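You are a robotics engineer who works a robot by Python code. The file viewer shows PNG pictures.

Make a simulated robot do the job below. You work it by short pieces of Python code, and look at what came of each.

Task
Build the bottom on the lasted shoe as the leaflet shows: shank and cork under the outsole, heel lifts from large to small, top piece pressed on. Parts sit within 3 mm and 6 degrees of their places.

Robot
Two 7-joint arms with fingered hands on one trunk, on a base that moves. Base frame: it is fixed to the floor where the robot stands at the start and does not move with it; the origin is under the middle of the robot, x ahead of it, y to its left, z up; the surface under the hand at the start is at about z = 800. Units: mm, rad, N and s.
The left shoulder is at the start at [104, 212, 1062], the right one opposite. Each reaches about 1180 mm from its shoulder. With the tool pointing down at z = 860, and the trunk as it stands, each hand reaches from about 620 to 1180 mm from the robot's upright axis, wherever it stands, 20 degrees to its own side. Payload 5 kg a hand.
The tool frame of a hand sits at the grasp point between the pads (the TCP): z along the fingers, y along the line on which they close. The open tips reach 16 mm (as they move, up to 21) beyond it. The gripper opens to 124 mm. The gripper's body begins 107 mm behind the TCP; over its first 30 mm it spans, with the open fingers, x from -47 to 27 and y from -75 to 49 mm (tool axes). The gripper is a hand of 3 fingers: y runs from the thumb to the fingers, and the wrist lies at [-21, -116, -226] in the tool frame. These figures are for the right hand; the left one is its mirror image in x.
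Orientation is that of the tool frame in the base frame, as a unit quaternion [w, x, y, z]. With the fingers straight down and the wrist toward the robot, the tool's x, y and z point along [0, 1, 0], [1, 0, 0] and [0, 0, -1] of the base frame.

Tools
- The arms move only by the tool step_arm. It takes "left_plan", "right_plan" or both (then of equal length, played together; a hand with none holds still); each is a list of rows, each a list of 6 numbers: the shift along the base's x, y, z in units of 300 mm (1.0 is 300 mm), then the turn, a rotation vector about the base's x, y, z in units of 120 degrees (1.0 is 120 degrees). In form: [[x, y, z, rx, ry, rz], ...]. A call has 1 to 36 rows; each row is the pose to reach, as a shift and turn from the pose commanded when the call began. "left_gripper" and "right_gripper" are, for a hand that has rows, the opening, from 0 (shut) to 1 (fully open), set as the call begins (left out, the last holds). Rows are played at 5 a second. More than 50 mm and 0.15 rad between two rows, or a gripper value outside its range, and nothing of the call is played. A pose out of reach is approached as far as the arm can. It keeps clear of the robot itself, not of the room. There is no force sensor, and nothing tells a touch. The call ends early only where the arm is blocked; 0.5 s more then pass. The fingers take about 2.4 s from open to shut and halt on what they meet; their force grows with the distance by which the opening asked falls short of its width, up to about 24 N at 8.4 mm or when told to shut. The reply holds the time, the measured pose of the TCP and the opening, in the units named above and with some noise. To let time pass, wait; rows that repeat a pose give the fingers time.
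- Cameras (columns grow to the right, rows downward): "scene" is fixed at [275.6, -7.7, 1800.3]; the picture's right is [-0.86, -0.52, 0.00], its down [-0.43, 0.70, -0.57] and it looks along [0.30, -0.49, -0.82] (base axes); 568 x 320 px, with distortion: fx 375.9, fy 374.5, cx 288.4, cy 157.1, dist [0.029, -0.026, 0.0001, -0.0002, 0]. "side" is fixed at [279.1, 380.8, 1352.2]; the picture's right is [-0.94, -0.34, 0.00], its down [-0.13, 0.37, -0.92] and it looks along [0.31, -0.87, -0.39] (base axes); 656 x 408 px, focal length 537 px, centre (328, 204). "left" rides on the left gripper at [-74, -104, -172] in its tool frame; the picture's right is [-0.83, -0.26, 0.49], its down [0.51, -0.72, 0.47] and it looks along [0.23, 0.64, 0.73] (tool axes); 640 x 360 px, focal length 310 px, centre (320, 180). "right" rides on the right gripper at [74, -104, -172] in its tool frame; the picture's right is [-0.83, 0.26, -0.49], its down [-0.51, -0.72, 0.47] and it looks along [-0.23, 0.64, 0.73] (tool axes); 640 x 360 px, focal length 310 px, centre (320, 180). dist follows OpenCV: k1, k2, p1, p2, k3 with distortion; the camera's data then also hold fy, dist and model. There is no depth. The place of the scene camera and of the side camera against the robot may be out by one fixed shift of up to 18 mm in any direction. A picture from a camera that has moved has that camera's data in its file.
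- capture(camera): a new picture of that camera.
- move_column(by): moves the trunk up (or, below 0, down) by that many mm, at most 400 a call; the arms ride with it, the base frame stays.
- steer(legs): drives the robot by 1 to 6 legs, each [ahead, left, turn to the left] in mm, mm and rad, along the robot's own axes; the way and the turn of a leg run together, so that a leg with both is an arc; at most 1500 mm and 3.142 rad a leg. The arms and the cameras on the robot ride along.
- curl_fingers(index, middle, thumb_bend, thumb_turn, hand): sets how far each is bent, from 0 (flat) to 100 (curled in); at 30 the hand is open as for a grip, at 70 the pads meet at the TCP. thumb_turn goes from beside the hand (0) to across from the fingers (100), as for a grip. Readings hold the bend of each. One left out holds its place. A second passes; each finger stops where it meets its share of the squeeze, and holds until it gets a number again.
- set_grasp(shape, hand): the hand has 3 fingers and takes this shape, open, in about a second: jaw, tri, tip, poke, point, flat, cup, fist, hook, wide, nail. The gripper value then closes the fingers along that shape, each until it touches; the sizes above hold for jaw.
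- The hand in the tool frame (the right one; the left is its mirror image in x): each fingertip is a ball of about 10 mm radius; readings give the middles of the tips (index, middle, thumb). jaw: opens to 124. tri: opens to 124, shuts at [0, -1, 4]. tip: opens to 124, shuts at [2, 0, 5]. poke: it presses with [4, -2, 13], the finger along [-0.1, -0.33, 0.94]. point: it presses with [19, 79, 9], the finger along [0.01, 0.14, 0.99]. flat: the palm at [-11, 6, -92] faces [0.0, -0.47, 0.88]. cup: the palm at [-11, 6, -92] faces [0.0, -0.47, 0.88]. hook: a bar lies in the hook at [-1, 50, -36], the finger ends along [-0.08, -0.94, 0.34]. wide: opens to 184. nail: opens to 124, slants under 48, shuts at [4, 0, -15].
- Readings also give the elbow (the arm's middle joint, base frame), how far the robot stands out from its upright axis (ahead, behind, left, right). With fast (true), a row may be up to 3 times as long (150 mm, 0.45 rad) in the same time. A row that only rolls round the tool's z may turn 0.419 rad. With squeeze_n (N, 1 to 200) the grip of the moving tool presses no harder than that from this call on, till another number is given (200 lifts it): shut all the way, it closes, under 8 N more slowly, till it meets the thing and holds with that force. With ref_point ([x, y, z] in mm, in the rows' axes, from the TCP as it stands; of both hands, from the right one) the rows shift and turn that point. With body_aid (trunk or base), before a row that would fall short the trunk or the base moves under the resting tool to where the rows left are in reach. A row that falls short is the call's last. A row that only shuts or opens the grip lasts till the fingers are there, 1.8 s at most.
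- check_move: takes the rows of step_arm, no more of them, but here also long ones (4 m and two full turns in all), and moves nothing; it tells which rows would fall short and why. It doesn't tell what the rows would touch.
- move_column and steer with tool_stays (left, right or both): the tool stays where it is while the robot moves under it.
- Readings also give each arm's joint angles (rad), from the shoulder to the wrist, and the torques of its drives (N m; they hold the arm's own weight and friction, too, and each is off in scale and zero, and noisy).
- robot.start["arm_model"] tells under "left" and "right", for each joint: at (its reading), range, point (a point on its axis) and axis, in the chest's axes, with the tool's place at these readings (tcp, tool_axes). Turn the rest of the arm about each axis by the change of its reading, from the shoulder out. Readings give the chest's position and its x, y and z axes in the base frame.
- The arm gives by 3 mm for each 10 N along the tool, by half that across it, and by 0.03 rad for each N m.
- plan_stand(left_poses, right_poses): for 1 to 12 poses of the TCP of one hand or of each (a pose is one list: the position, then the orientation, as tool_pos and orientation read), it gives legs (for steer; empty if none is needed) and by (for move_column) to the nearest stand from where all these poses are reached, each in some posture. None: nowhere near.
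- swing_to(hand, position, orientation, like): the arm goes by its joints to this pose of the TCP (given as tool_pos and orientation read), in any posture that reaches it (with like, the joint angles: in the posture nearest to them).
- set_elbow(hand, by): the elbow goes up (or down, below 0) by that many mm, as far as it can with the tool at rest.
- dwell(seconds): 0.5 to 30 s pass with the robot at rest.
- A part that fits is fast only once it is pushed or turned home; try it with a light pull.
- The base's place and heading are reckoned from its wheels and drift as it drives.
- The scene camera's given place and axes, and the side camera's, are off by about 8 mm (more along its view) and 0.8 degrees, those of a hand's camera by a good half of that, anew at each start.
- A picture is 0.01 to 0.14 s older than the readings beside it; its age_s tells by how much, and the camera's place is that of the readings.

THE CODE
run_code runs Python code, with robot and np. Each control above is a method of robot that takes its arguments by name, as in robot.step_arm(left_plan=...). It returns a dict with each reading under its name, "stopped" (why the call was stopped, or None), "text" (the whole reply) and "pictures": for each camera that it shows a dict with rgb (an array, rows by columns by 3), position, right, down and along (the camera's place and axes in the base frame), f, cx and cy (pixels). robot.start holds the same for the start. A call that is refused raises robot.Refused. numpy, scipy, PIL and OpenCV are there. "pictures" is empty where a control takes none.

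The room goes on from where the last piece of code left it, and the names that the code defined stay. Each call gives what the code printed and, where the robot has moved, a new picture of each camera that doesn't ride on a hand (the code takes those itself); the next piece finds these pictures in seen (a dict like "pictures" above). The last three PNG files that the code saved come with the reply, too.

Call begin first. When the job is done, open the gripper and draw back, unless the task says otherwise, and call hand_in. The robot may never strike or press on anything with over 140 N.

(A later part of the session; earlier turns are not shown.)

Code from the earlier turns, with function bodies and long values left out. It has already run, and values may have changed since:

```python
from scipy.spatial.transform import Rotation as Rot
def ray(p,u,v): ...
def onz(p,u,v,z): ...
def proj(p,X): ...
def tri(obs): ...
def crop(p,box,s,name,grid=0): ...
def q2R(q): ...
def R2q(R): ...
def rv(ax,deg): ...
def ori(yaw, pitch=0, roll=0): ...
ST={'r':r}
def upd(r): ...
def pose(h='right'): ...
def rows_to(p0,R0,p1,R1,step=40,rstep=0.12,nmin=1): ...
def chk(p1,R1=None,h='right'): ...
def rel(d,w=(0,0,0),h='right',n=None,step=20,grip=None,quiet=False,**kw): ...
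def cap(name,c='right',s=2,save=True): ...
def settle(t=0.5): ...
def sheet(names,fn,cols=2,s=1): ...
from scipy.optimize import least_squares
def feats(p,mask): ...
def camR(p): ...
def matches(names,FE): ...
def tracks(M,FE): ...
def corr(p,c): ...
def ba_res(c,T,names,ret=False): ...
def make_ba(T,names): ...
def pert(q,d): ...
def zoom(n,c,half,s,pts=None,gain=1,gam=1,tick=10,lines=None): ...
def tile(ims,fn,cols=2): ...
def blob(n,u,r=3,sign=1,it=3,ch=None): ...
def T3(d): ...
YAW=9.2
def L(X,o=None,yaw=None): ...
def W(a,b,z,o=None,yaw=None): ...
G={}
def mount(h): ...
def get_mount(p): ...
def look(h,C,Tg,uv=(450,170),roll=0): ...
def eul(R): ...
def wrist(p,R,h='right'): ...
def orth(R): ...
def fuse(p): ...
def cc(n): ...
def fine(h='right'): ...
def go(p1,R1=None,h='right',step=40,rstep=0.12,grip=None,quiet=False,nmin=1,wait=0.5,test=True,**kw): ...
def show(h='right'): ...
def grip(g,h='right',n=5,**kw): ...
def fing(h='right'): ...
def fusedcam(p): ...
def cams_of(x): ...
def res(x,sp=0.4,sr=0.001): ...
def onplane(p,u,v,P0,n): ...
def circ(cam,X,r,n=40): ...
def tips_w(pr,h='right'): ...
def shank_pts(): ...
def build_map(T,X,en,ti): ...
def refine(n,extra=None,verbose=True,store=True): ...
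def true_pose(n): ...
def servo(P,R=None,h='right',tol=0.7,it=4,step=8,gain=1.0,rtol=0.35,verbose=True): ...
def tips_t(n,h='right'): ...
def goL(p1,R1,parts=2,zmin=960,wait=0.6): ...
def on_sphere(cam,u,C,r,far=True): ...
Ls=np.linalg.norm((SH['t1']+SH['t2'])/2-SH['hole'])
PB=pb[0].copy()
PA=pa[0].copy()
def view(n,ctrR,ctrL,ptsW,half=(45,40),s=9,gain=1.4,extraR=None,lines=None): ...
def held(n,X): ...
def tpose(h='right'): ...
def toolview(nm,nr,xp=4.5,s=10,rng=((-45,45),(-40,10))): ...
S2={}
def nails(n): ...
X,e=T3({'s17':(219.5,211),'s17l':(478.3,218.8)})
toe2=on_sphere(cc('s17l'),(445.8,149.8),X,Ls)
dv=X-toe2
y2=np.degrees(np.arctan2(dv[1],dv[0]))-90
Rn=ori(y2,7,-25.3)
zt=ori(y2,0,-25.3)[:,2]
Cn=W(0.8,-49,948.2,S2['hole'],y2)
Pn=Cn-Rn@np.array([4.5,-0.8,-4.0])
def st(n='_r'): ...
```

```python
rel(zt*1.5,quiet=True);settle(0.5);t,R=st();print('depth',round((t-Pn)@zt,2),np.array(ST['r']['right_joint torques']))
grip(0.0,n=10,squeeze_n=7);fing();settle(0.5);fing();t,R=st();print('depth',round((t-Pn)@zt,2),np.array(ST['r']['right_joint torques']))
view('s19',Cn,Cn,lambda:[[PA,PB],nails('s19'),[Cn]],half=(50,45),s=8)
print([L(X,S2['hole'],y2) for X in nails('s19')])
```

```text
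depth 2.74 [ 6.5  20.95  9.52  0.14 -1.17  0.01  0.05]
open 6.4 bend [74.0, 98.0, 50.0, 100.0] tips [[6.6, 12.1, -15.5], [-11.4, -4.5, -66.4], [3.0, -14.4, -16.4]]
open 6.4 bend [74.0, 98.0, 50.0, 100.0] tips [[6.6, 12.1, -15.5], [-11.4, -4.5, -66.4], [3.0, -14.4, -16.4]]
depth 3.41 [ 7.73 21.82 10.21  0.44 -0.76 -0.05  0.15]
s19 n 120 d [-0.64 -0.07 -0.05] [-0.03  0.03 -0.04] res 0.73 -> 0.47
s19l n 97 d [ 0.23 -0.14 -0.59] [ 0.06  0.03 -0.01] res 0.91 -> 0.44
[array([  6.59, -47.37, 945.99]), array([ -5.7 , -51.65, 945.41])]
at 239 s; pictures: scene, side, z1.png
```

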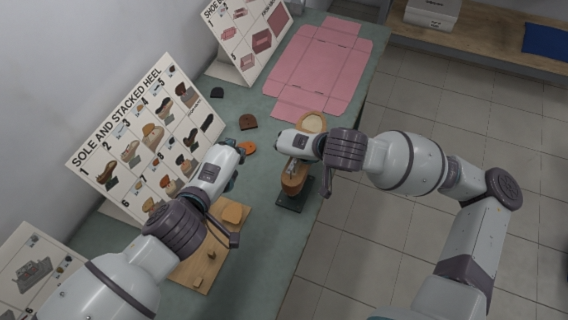

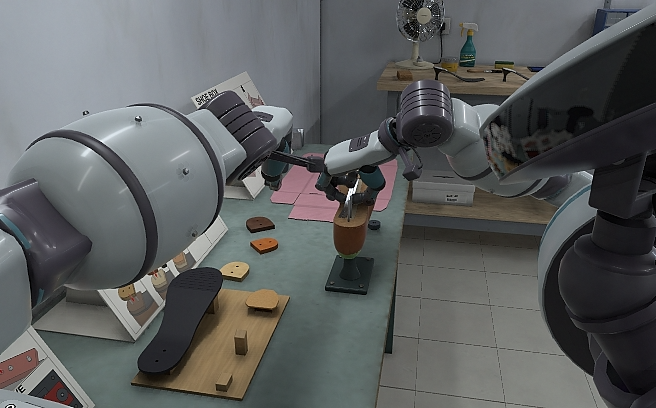

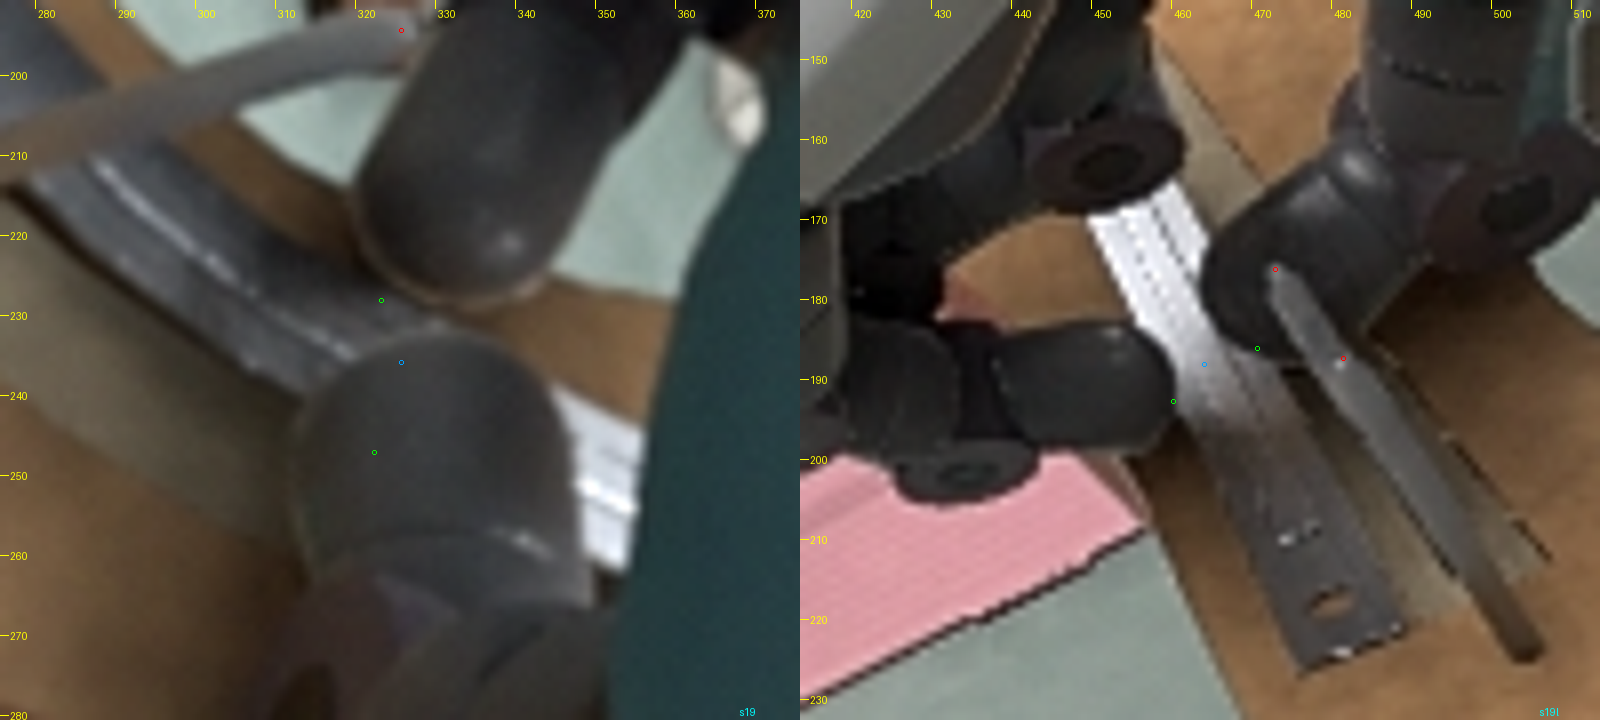

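```python
rel(-zt*5,step=1.5,quiet=True);rel([0,0,9],step=2,quiet=True);settle(0.6);fing();show()
view('s20',Cn+[0,0,10],Cn+[0,0,10],lambda:[[PA,PB],nails('s20'),[Cn]],half=(60,55),s=7)
```

```text
open 5.0 bend [74.0, 98.0, 50.0, 100.0] tips [[6.2, 10.5, -13.7], [-11.4, -4.5, -66.4], [3.0, -14.4, -16.4]]
right t 241.7 pos [ 550.7  -526.1   954.23] yaw,roll,pitch [  3.3  -25.23   6.95] open 5.0 q [ 0.21  1.28  0.89  2.4   1.   -1.52  0.27] elb [77.5, -675.9, 944.4]
s20 n 133 d [ 0.98 -0.18  0.34] [-0.07 -0.04  0.09] res 0.95 -> 0.44
s20l n 107 d [ 0.37 -0.31 -0.68] [0.08 0.01 0.03] res 0.8 -> 0.38
at 242 s; pictures: scene, side, z1.png
```

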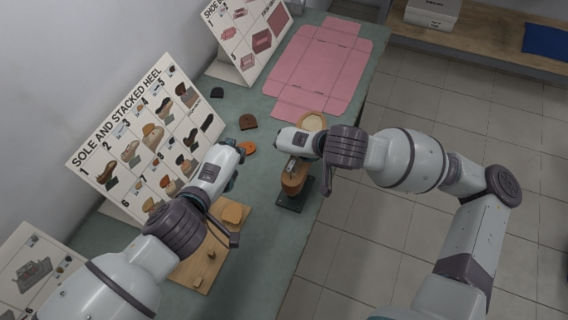

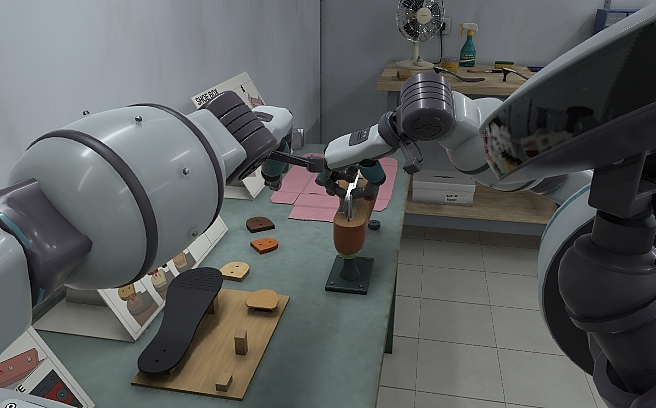

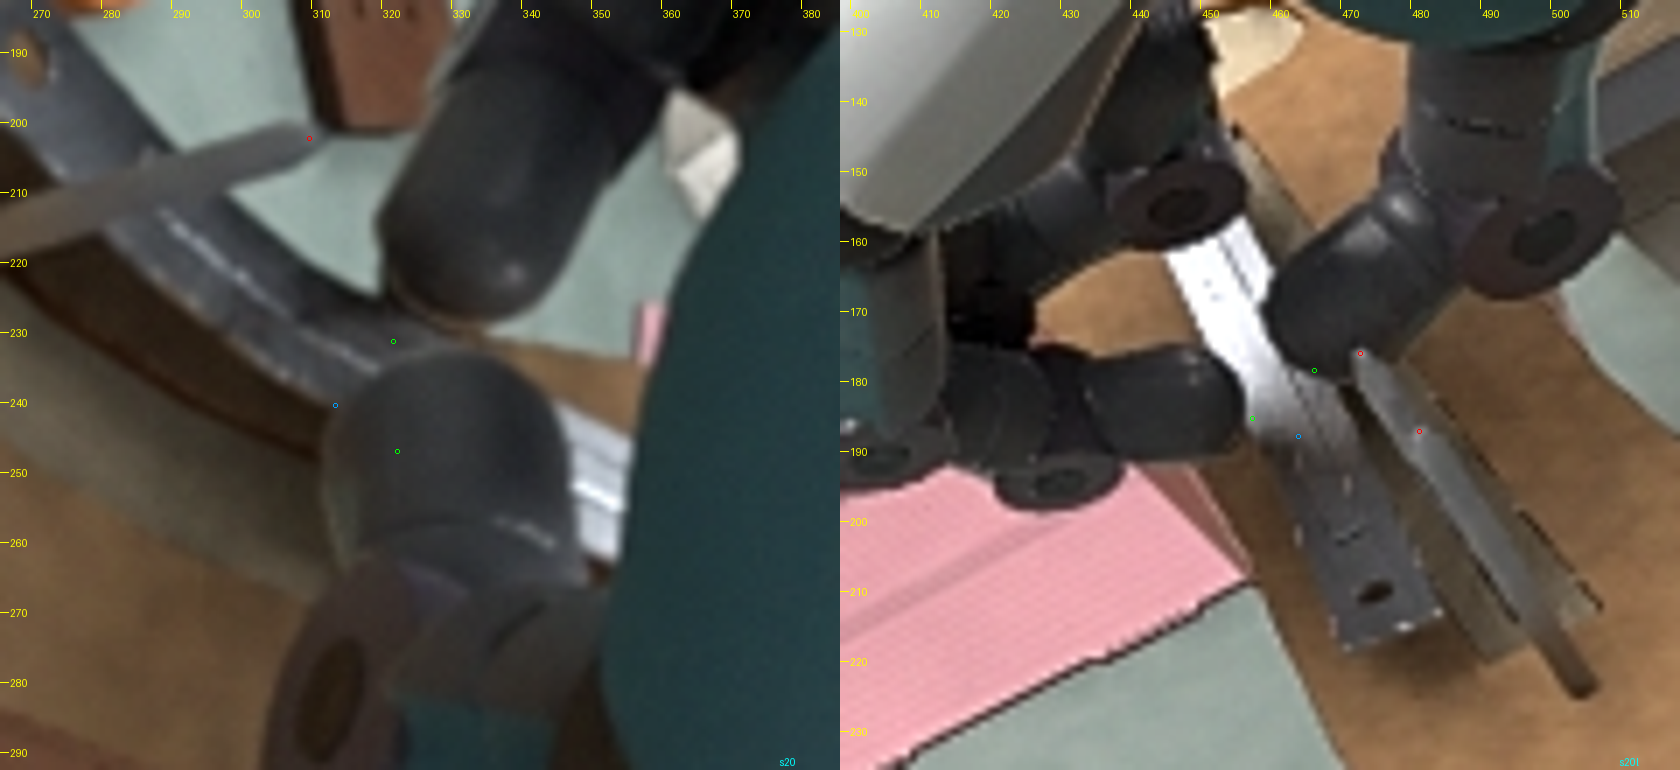

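```python
rel([0,0,42],step=4,quiet=True);settle(0.6);fing();show()
view('s21',W(14,-15,995),W(12,-30,1000),lambda:[[PA,PB]],half=(50,50),s=9,gain=1.5)
```

```text
open 5.6 bend [75.0, 98.0, 50.0, 100.0] tips [[5.9, 11.4, -14.9], [-11.4, -4.5, -66.4], [3.0, -14.4, -16.4]]
right t 245.0 pos [ 551.45 -526.75  995.26] yaw,roll,pitch [  3.46 -25.3    6.88] open 5.6 q [ 0.26  1.33  0.93  2.37  1.07 -1.57  0.26] elb [94.1, -683.3, 971.4]
s21 n 159 d [ 0.2  -0.44  0.63] [ 0.03 -0.08 -0.06] res 1.08 -> 0.36
s21l n 94 d [ 0.4  -0.24 -0.72] [0.06 0.02 0.01] res 0.81 -> 0.38
at 245 s; pictures: scene, side, z1.png
```

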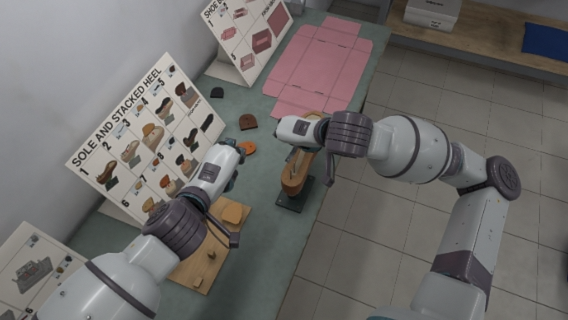

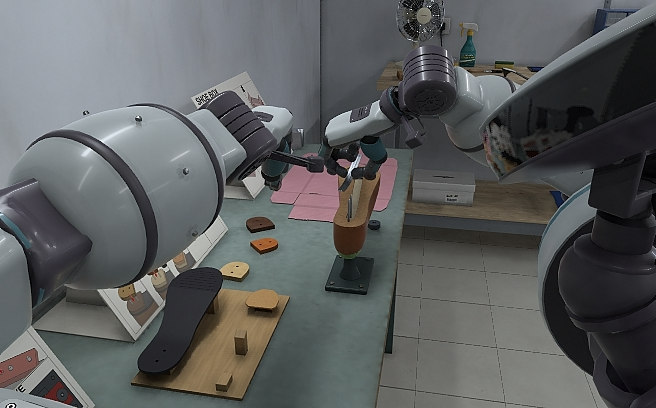

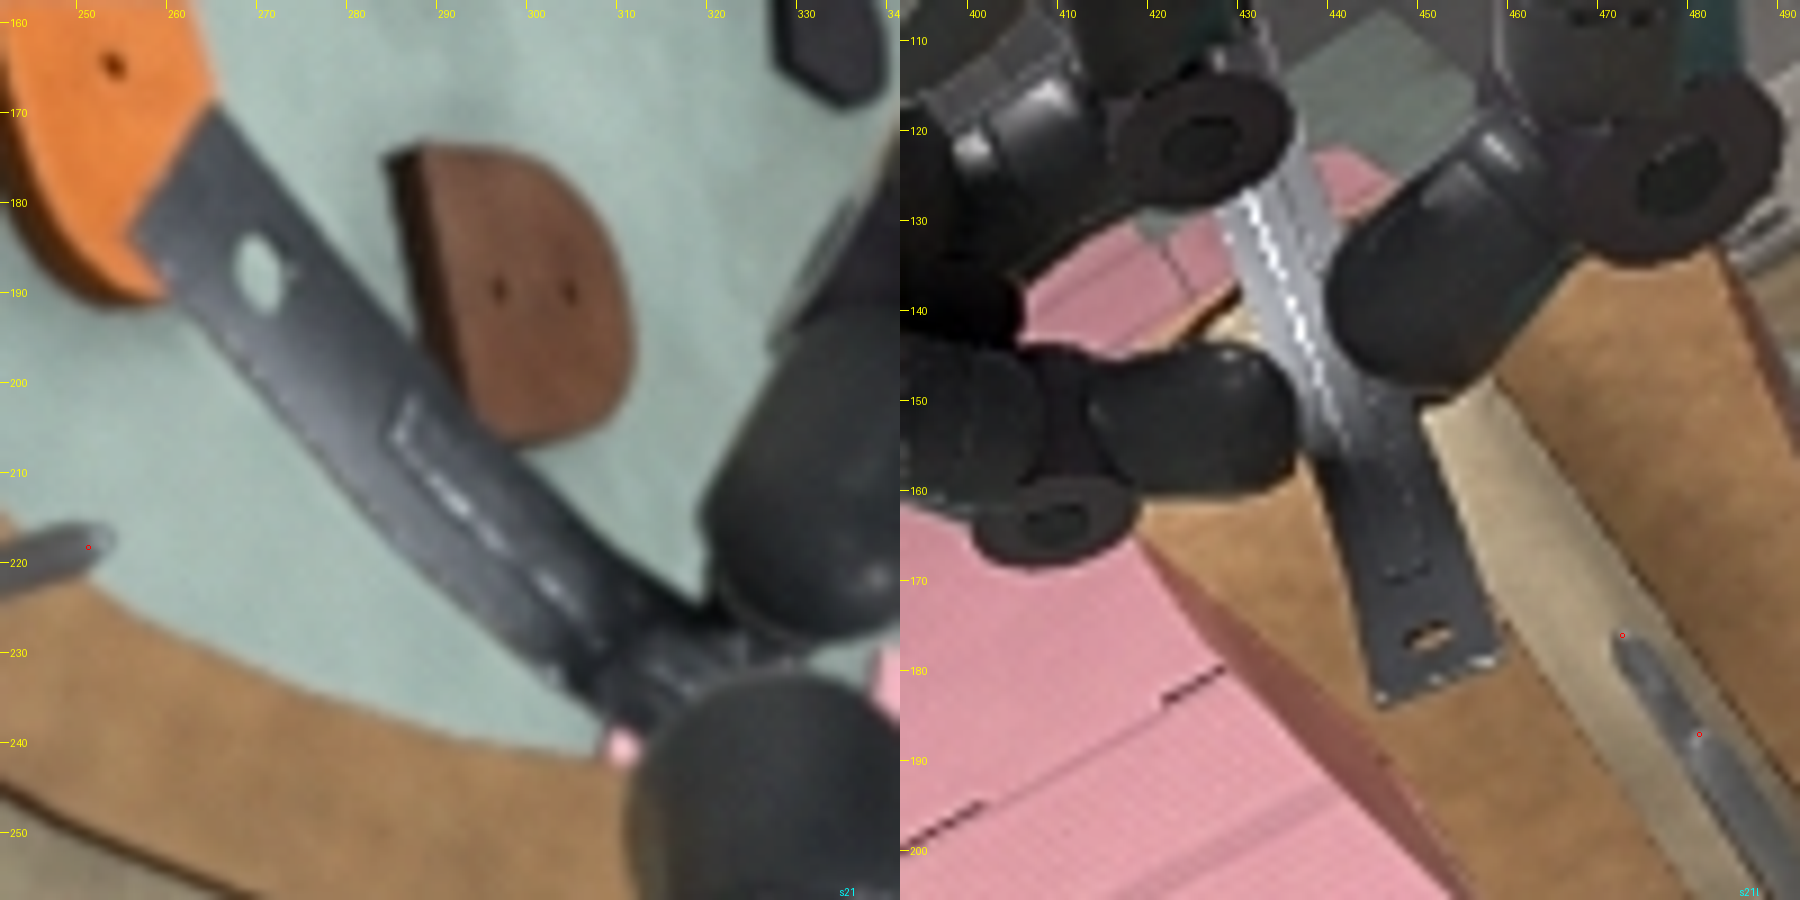

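```python
from scipy.interpolate import PchipInterpolator
shz=PchipInterpolator([-106.2,-88,-70,-55,-38,-27,-20,-12,0,10],[35.8,28.0,19.6,12.3,4.8,1.5,0.4,0,0,0])
bs=np.linspace(-106.2,10,117)
def sh_edge(a): return np.c_[np.full_like(bs,a),bs,shz(bs)]
def seg_dist(poly,u):
    A=poly[:-1];B=poly[1:];d=B-A;t=np.clip(((u-A)*d).sum(1)/(d*d).sum(1),0,1);P=A+t[:,None]*d;k=np.linalg.norm(P-u,axis=1).argmin()
    return float(d[k][0]*(u-P[k])[1]-d[k][1]*(u-P[k])[0])/np.linalg.norm(d[k])
def fit_pose(pts,edges,t0,R0,prior=None):
    def TR(x): return t0+x[:3],Rot.from_rotvec(x[3:]).as_matrix()@R0
    def rs(x):
        t,R=TR(x);o=[]
        for n,Xm,u,w in pts: o+=list(w*(proj(cc(n),t+R@np.array(Xm))-u))
        for n,poly,us in edges:
            pp=proj(cc(n),t+poly@R.T);o+=[seg_dist(pp,np.array(u)) for u in us]
        if prior is not None:o+=list(x/prior*0.4)
        return np.array(o)
    s=least_squares(rs,np.zeros(6),x_scale=[1,1,1,.02,.02,.02]);t,R=TR(s.x)
    e=Rot.from_matrix(R).as_euler('ZXY',degrees=True);print('fit rms',np.sqrt((s.fun**2).mean()).round(2),'at',L(t),'yaw-YAW, about a, about b',e-[YAW,0,0])
    return t,R
H0,H1,H2=[0,0,0],[-6.5,10,0],[6.5,10,0]
ts,Rsk=fit_pose([('s21',H0,(270.7,187.8),2),('s21l',H0,(451.4,175.8),2),('s21',H1,(255.6,183),1),('s21l',H1,(459.4,178.4),1),('s21',H2,(265.2,169),1),('s21l',H2,(445.2,183.5),1)],
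  [('s21l',sh_edge(6.5),[(442,170),(438,157),(427.5,129)]),('s21l',sh_edge(-6.5),[(455,165),(450.3,152),(441,130),(433.3,110)]),('s21',sh_edge(6.5),[(280,186),(300,208),(318,223)]),('s21',sh_edge(-6.5),[(270,201),(285,217),(300,231)])],W(15,0,990),rv([0,0,1],3))
settle(2.0);cap('s22',save=False)
for n in ('s21','s22'): print(blob(n,(270.7,187.8),5))
print(blob('s20',(270,190.5),5,ch=[1,0,-1]))
```

```text
fit rms 0.49 at [ 15.46   4.16 993.26] yaw-YAW, about a, about b [-6.53  0.98 -6.17]
[270.35 188.02]
[270.34 188.  ]
[269.3  190.84]
at 247 s; pictures: scene, side
```

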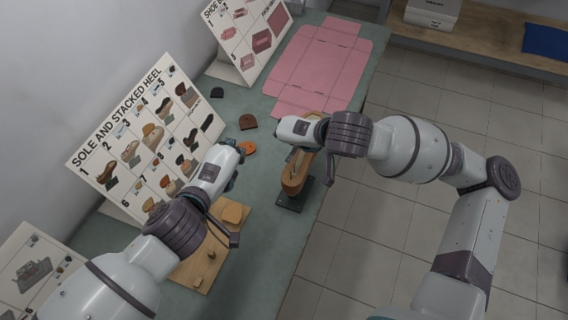

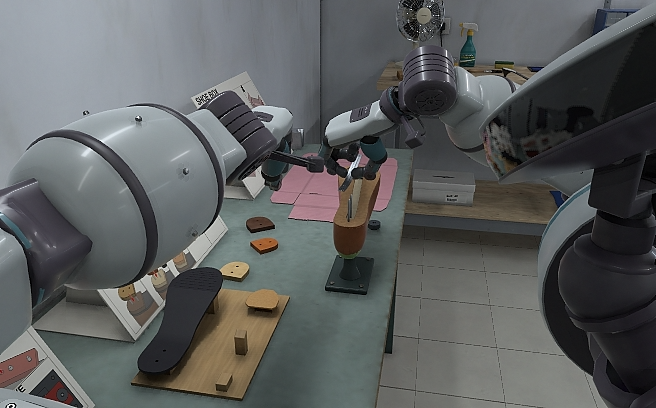

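```python
tp,tR=true_pose('s21');hole_t=tR.T@(ts-tp);Rsh_t=tR.T@Rsk;print(hole_t)
Rt1=rv([0,0,1],YAW-0.1)@Rsh_t.T;print(eul(Rt1))
Pt=PB+[0,0,6]-Rt1@hole_t
go(Pt+[0,0,6],Rt1,step=4,rstep=0.03,quiet=True)
def tservo(Pw,Xt,R=None,it=4,tol=0.6,gain=0.9,rtol=0.4,ztol=1.0):
    for i in range(it+1):
        t,Rr=st();d=np.array(Pw)-(t+Rr@Xt)
        w=np.zeros(3) if R is None else np.degrees(Rot.from_matrix(R@Rr.T).as_rotvec())
        print(' err(a,b,z)',L(PB+d)-[0,0,PB[2]],w)
        if i==it or (np.abs(d[:2]).max()<tol and abs(d[2])<ztol and np.abs(w).max()<rtol): break
        if np.abs(w).max()<rtol: w=np.zeros(3)
        d=d-(Rot.from_rotvec(np.radians(w)).as_matrix()@Rr@Xt-Rr@Xt)
        rel(d*gain,w,step=3,quiet=True);settle(0.5)
tservo(PB+[0,0,5],hole_t,Rt1)
def sh_lines(n): return [held(n,hole_t+sh_edge(a)@Rsh_t.T) for a in(-6.5,6.5)]
view('s23',PB+[0,0,3],W(0,-20,990),lambda:[[PA,PB],[held('s23',hole_t)]],half=(40,40),s=11,gain=1.5,lines=lambda:sh_lines('s23'))
```

```text
[ 52.64  -0.04 -21.99]
[ 12.83 -26.01   0.09]
 err(a,b,z) [-1.44  0.05 -7.65] [0.   0.17 0.25]
 err(a,b,z) [-0.36  0.6  -0.86] [-0.02  0.14  0.26]
s23 n 165 d [-0.14 -0.12 -0.22] [-0.03  0.05  0.04] res 0.66 -> 0.49
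s23l n 93 d [ 0.44 -0.31 -0.73] [0.08 0.   0.02] res 0.81 -> 0.37
at 251 s; pictures: scene, side, z1.png
```

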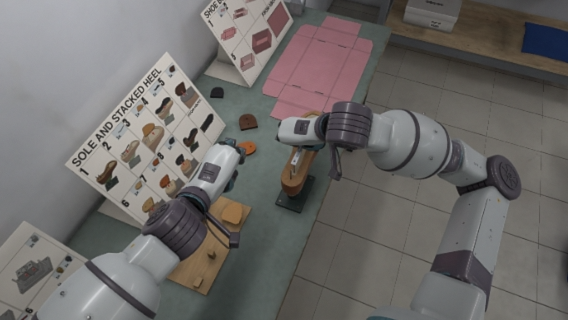

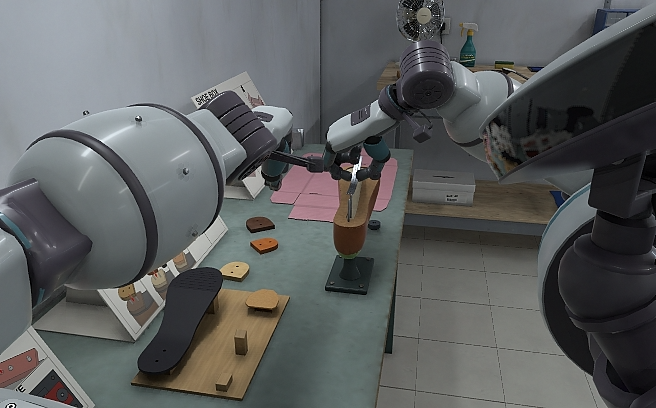

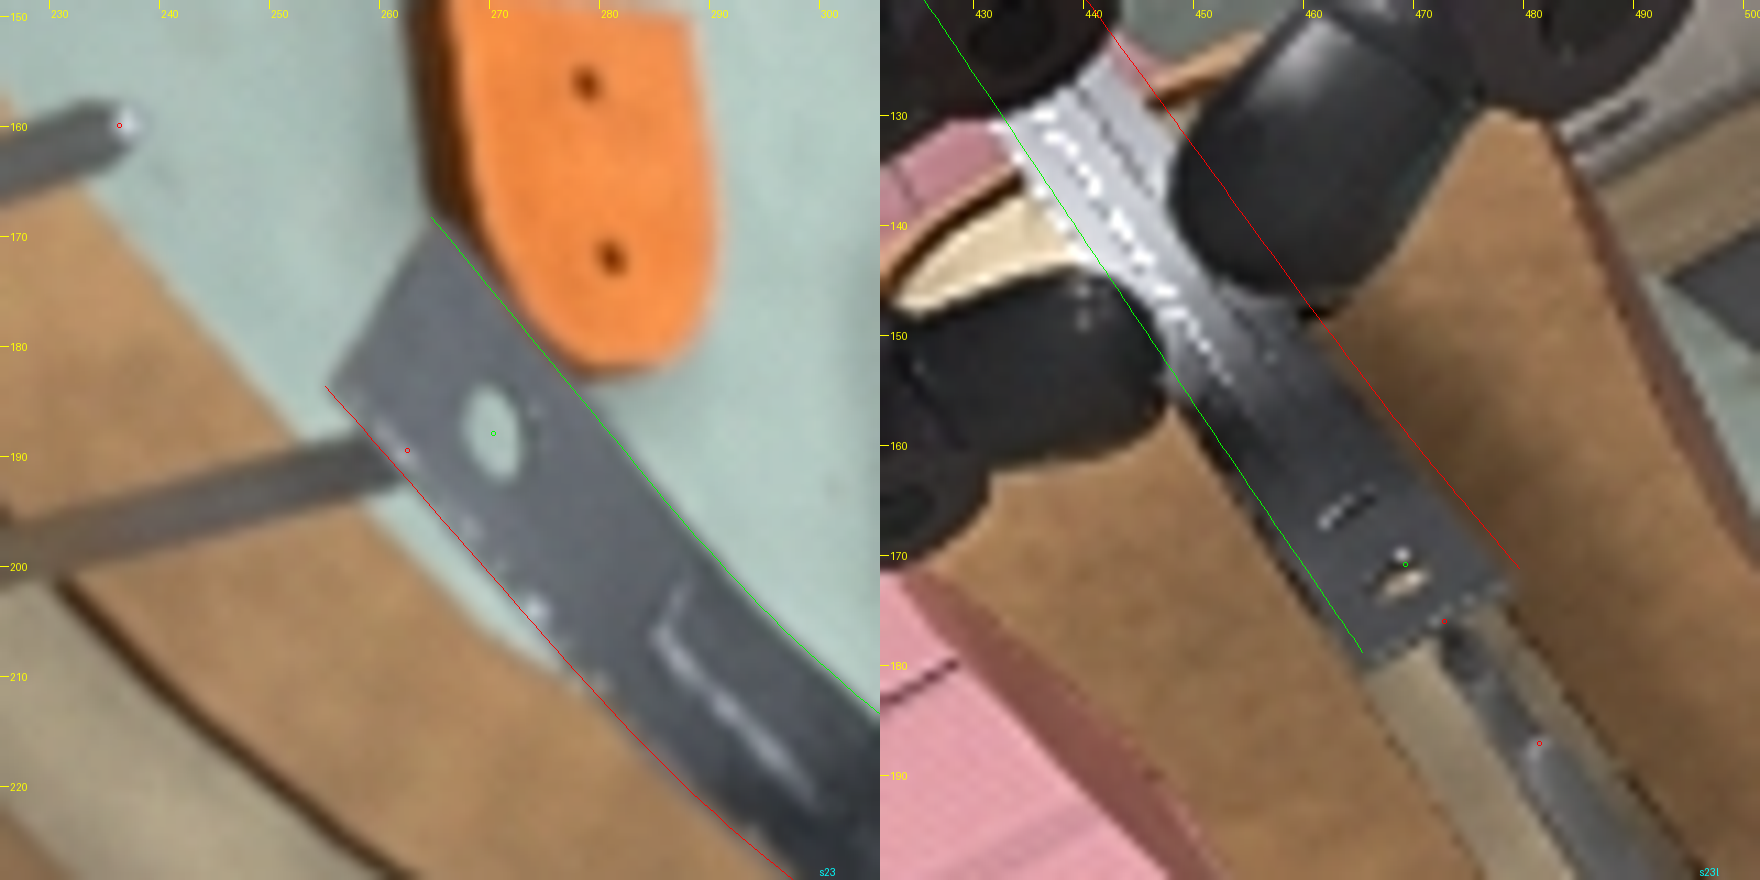

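```python
a_=T3({'s23':(236.8,159.7),'s23l':(481.1,187.5)});h_=T3({'s23':(270.7,187.8),'s23l':(468.8,171.6)})
print(L(a_[0]),a_[1],L(h_[0]),h_[1],'hole rel pin B',L(h_[0])-L(a_[0])+L(PA)-L(PB),'model',L(held('s23',hole_t))-L(PB))
rel(W(-0.2,0.5,-3.0,o=np.zeros(3)),step=1.5,quiet=True);settle(0.5)
view('s24',PB+[0,0,3],W(0,-10,985),lambda:[[PA,PB],[held('s24',hole_t)]],half=(40,35),s=11,gain=1.5)
print(L(held('s24',hole_t))-L(PB))
```

```text
[  0.46  23.88 979.76] [0.07, 0.07] [  0.86  -0.91 985.55] [0.04, 0.04] hole rel pin B [ 0.42 -0.76  5.63] model [ 0.16 -0.48  6.  ]
s24 n 168 d [-0.52  0.01  0.21] [-0.02  0.02  0.03] res 0.43 -> 0.42
s24l n 96 d [ 0.37 -0.24 -0.7 ] [0.07 0.01 0.02] res 0.8 -> 0.4
[0.21 0.18 3.33]
at 252 s; pictures: scene, side, z1.png
```

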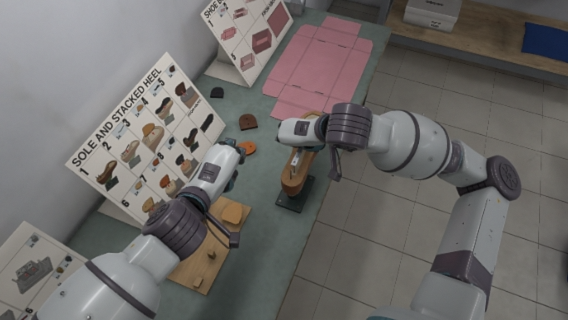

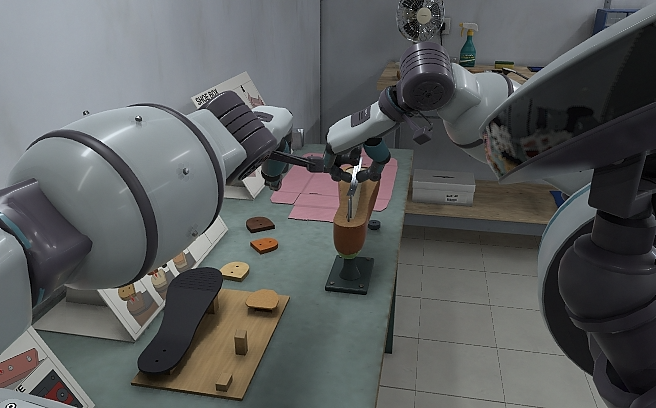

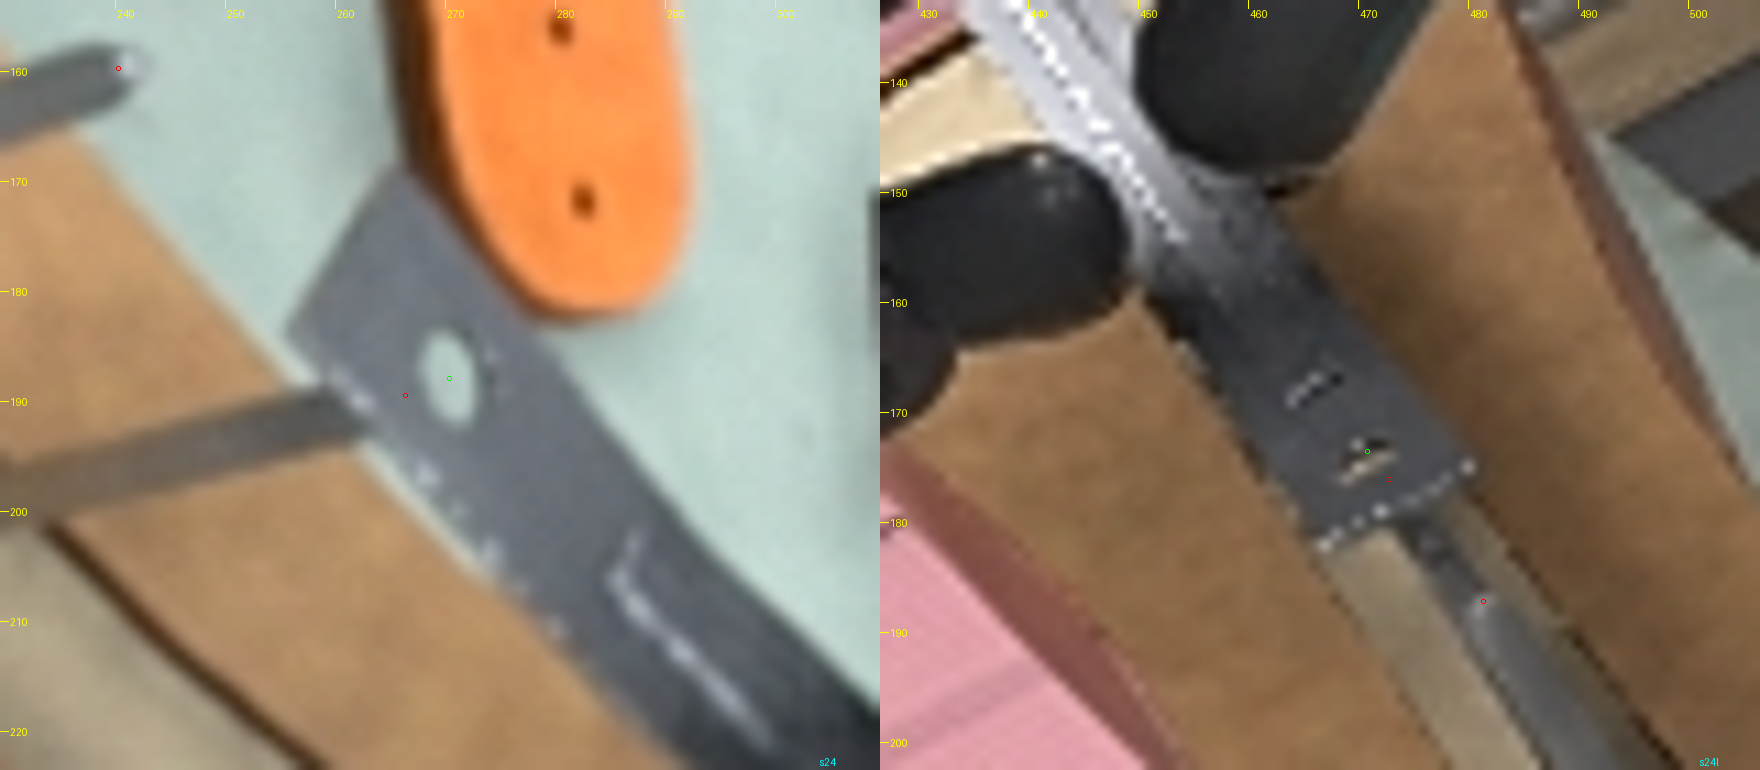

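```python
def Wd(a,b,z): return W(a,b,z,o=np.zeros(3))
ims=[]
for k in range(2):
    rel([0,0,-2.3],n=1,quiet=True);settle(0.5)
    n='s25_%d'%k;cap(n,save=False);refine(n,verbose=False);e=L(held(n,hole_t))-L(PB);print(e,ST['r']['right_opening'])
    ims.append(zoom(n,(258,180),(35,30),11,pts=[proj(cc(n),[PA,PB]),proj(cc(n),[held(n,hole_t)])],gain=1.5))
    if np.hypot(e[0],e[1])>1.2: break
tile(ims,'z1.png',2)
```

```text
[-0.14 -0.06  1.81] 5.6
[ 0.04  0.35 -1.43] 4.9
at 254 s; pictures: scene, side, z1.png
```

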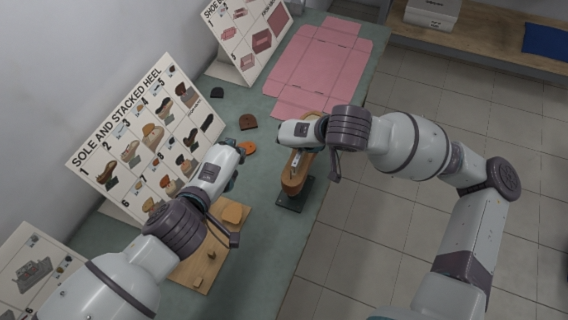

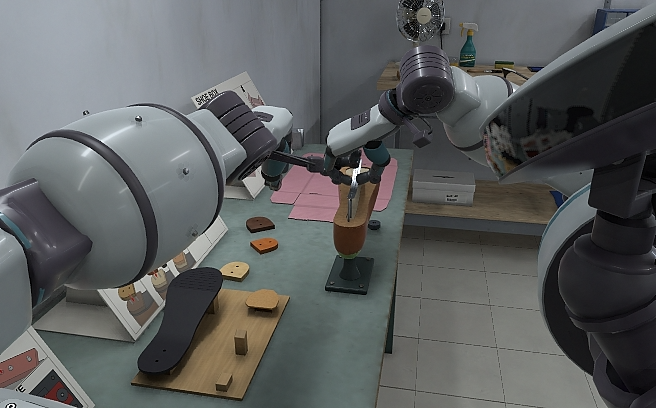

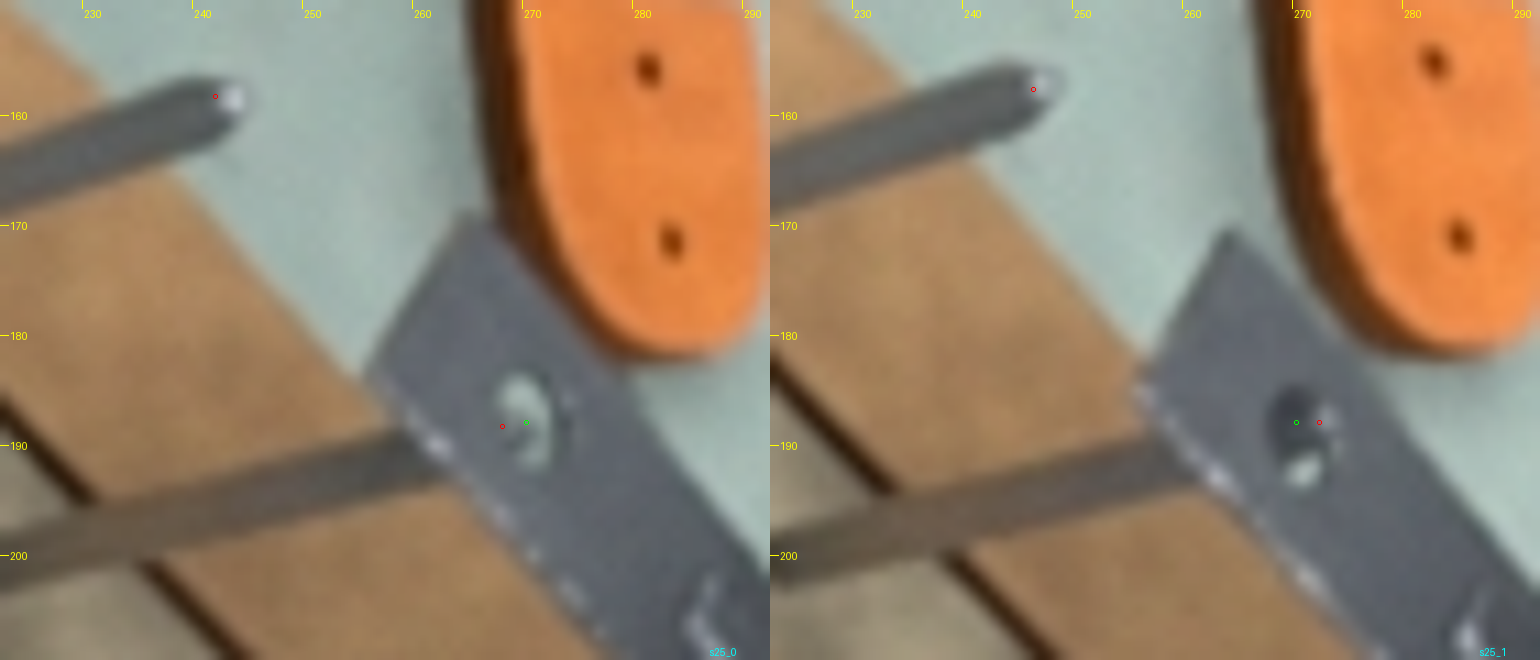

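```python
ims=[];aim=np.array([0.4,0.4])
def down(n,dz,Xt,P,aim=(0,0),g=0.6,dead=0.45,tag='x'):
    out=[]
    for k in range(n):
        t,R=st();e=(L(t+R@Xt)-L(P))[:2]-aim
        c=-g*np.where(np.abs(e)>dead,e,0)
        rel(Wd(c[0],c[1],-dz),n=max(1,int(dz/2)),quiet=True);settle(0.5)
        m='%s_%d'%(tag,k);cap(m,save=False);refine(m,verbose=False)
        print(m,L(held(m,Xt))-L(P),'open',ST['r']['right_opening'],'tq',np.array(ST['r']['right_joint torques'])[[3,4,5,6]]);out.append(m)
    return out
ms=down(3,3,hole_t,PB,aim,tag='s26')
cap('s26l','left',save=False);refine('s26l',verbose=False)
tile([zoom(n,(268,185),(35,30),9,pts=[proj(cc(n),[PA,PB]),proj(cc(n),[held(n,hole_t)])],gain=1.5) for n in ms]+[zoom('s26l',(470,175),(35,30),9,gain=1.5)],'z1.png',2)
```

```text
s26_0 [-0.1   0.17 -4.29] open 4.9 tq [ 1.49 -0.64  1.48  0.16]
s26_1 [ 0.06  0.28 -7.13] open 4.9 tq [ 0.13 -0.89  1.25  0.08]
s26_2 [ -0.5    0.16 -10.99] open 4.9 tq [ 0.99 -0.85  1.35  0.36]
at 257 s; pictures: scene, side, z1.png
```

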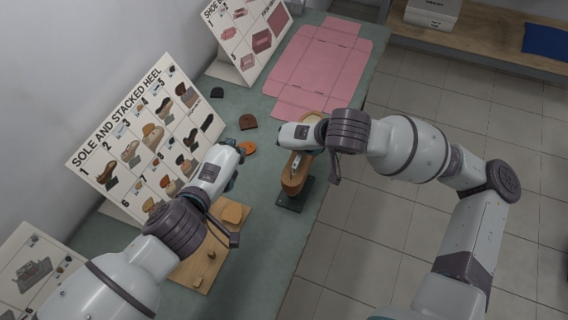

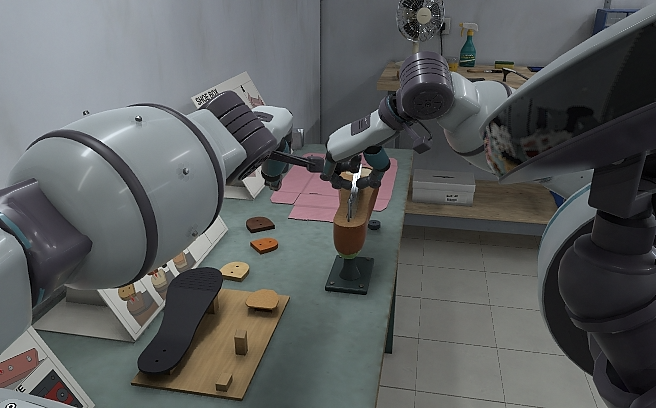

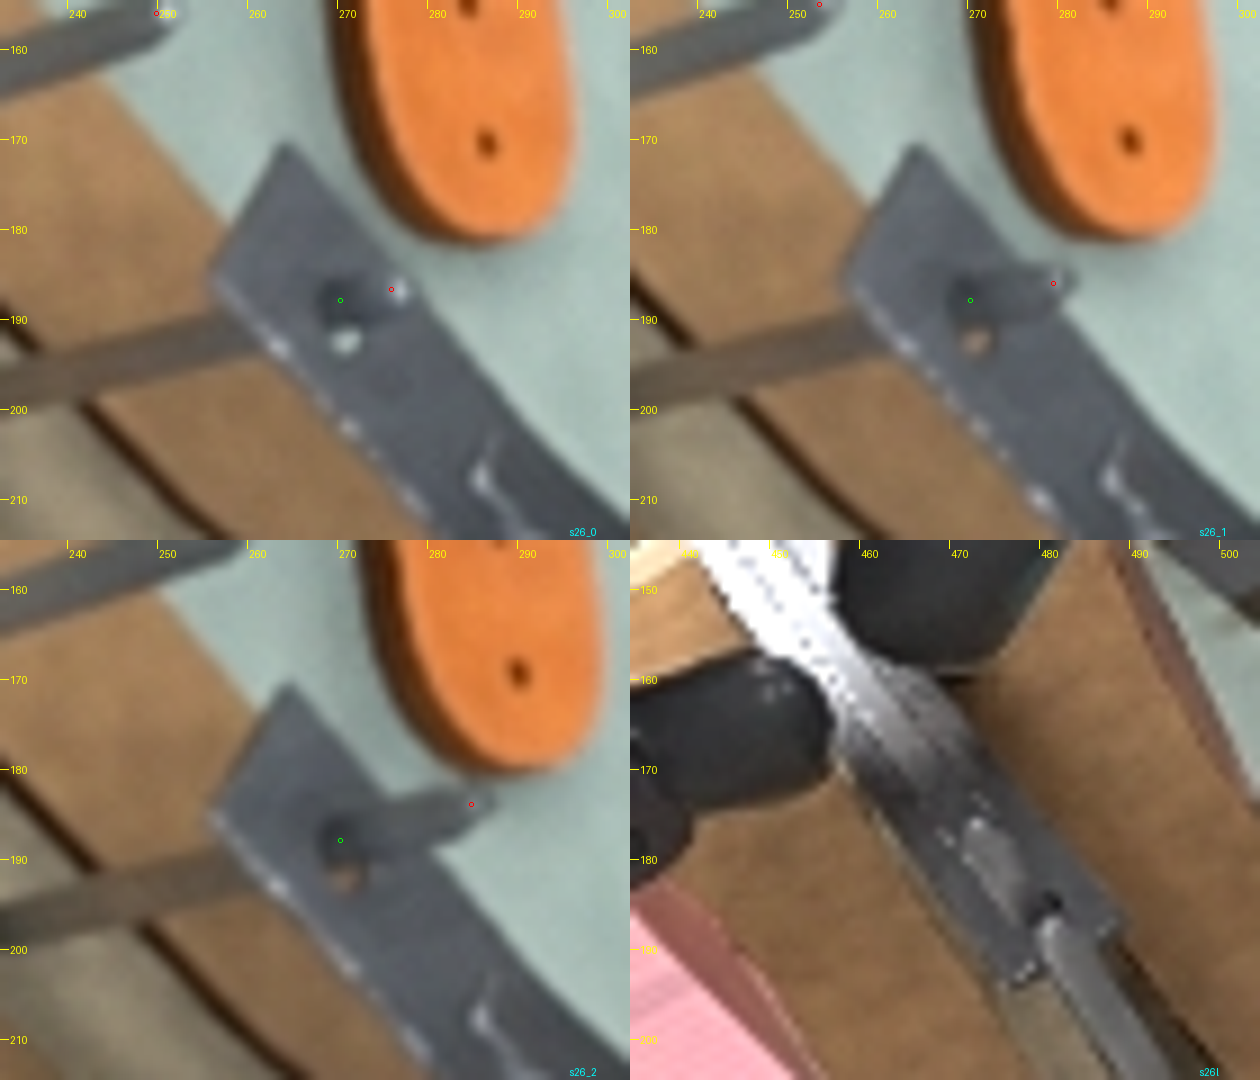

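```python
aim=np.array([0.8,0.8])
ms=down(6,4,hole_t,PB,aim,tag='s27')
gr=[G['g1'],G['g2'],G['g4'],G['g3']]
view('s27',W(0,-30,950),W(0,-45,955),lambda:[[PA,PB],[held('s27',hole_t)]],half=(60,55),s=7,gain=1.5,lines=lambda:sh_lines('s27'))
```

```text
s27_0 [  0.49   0.28 -13.11] open 4.9 tq [ 0.07 -1.07  1.27  0.05]
s27_1 [  0.06   0.73 -18.03] open 4.9 tq [ 0.3  -0.62  1.19  0.1 ]
s27_2 [  0.19   0.81 -21.42] open 4.9 tq [ 1.36 -0.8   1.25  0.04]
s27_3 [  0.82   0.43 -26.05] open 4.6 tq [-0.9  -0.95  1.33  0.09]
s27_4 [  1.62   1.15 -30.12] open 4.5 tq [ 1.1  -0.97  1.24  0.14]
s27_5 [  0.81   0.91 -33.37] open 4.5 tq [ 1.13 -0.8   1.23  0.03]
s27 n 145 d [-0.43 -0.37  0.22] [-0.04 -0.03 -0.06] res 0.85 -> 0.42
s27l n 104 d [ 0.4  -0.24 -0.66] [0.06 0.02 0.02] res 0.8 -> 0.39
at 265 s; pictures: scene, side, z1.png
```

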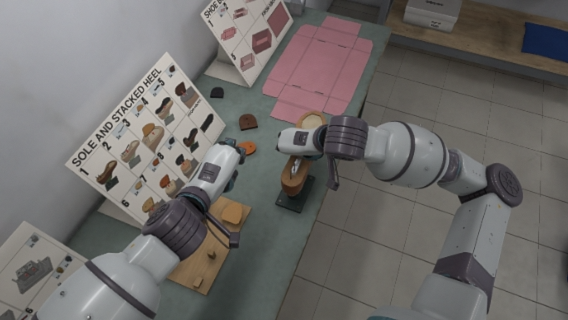

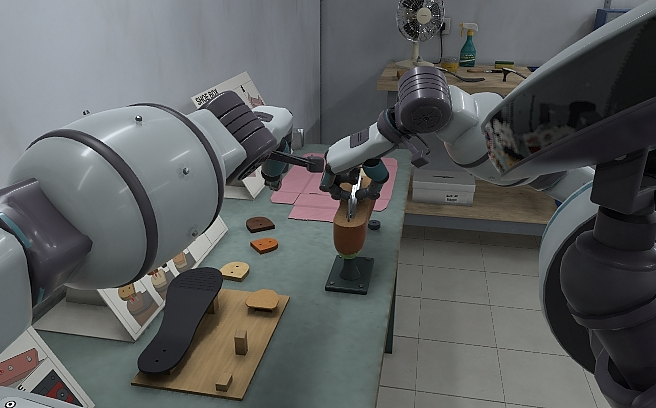

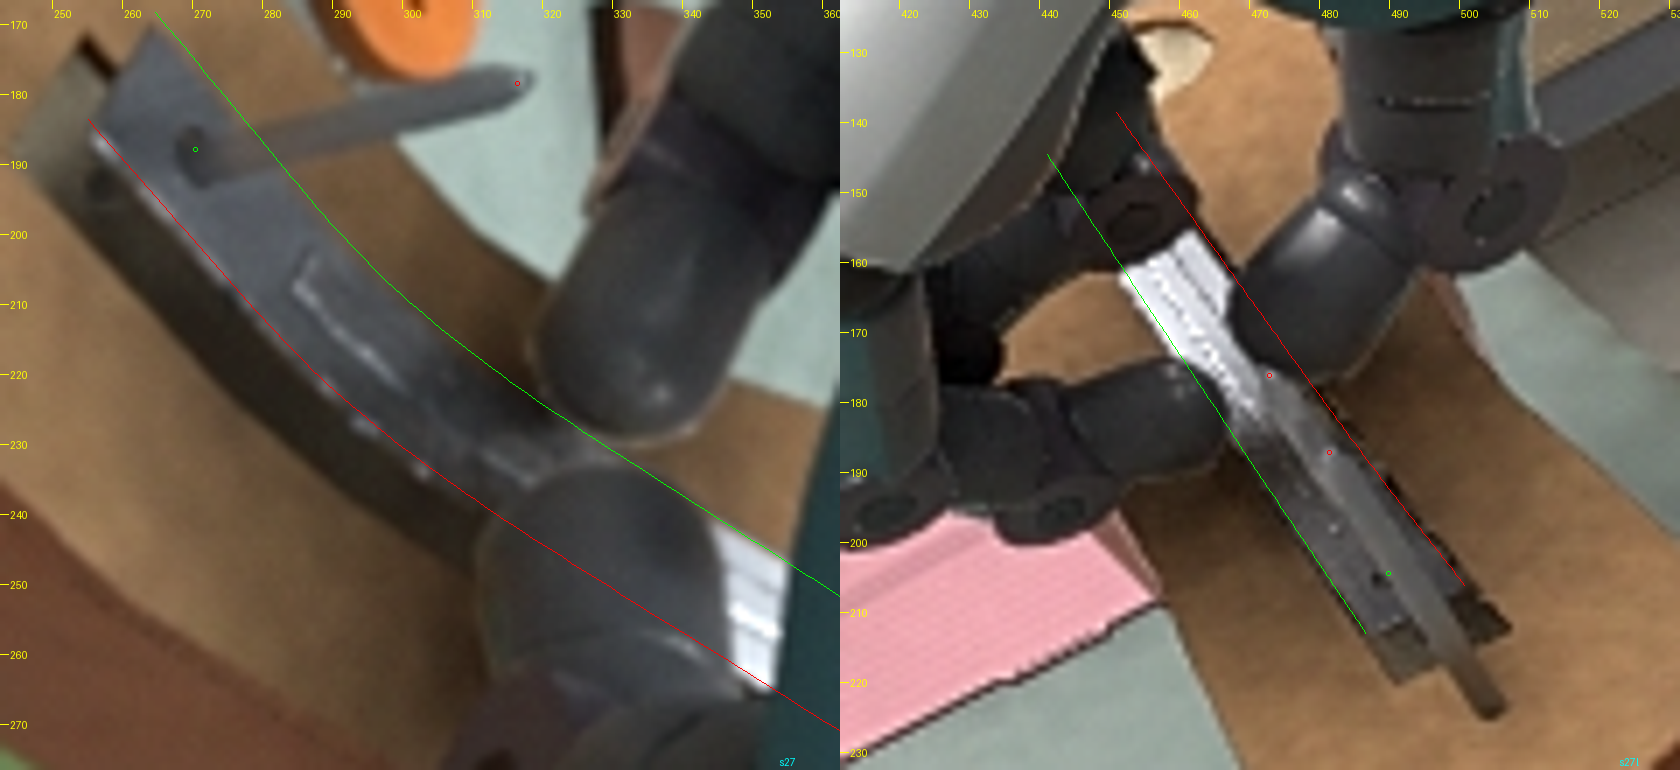

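```python
ms=down(2,3,hole_t,PB,np.array([0.3,0.5]),tag='s28')
view('s28',W(0,-30,950),W(0,-45,955),lambda:[[PA,PB],[held('s28',hole_t)]],half=(60,55),s=7,gain=1.5,lines=lambda:sh_lines('s28'))
print([L(X) for X in nails('s28')],L(held('s28',hole_t+Rsh_t@np.array([0,-106,35.8]))))
```

```text
s28_0 [ -0.02   0.32 -36.7 ] open 4.5 tq [-0.22 -0.85  1.46  0.19]
s28_1 [  0.01   0.7  -38.45] open 4.6 tq [ 0.17 -0.89  1.08  0.11]
s28 n 143 d [-0.21 -0.06  0.43] [-0.06 -0.06  0.01] res 0.86 -> 0.42
s28l n 97 d [ 0.46 -0.2  -0.64] [0.06 0.02 0.01] res 0.8 -> 0.36
[array([  5.33, -48.17, 947.28]), array([ -5.63, -50.95, 948.61])] [  -0.81 -105.15  977.45]
at 267 s; pictures: scene, side, z1.png
```

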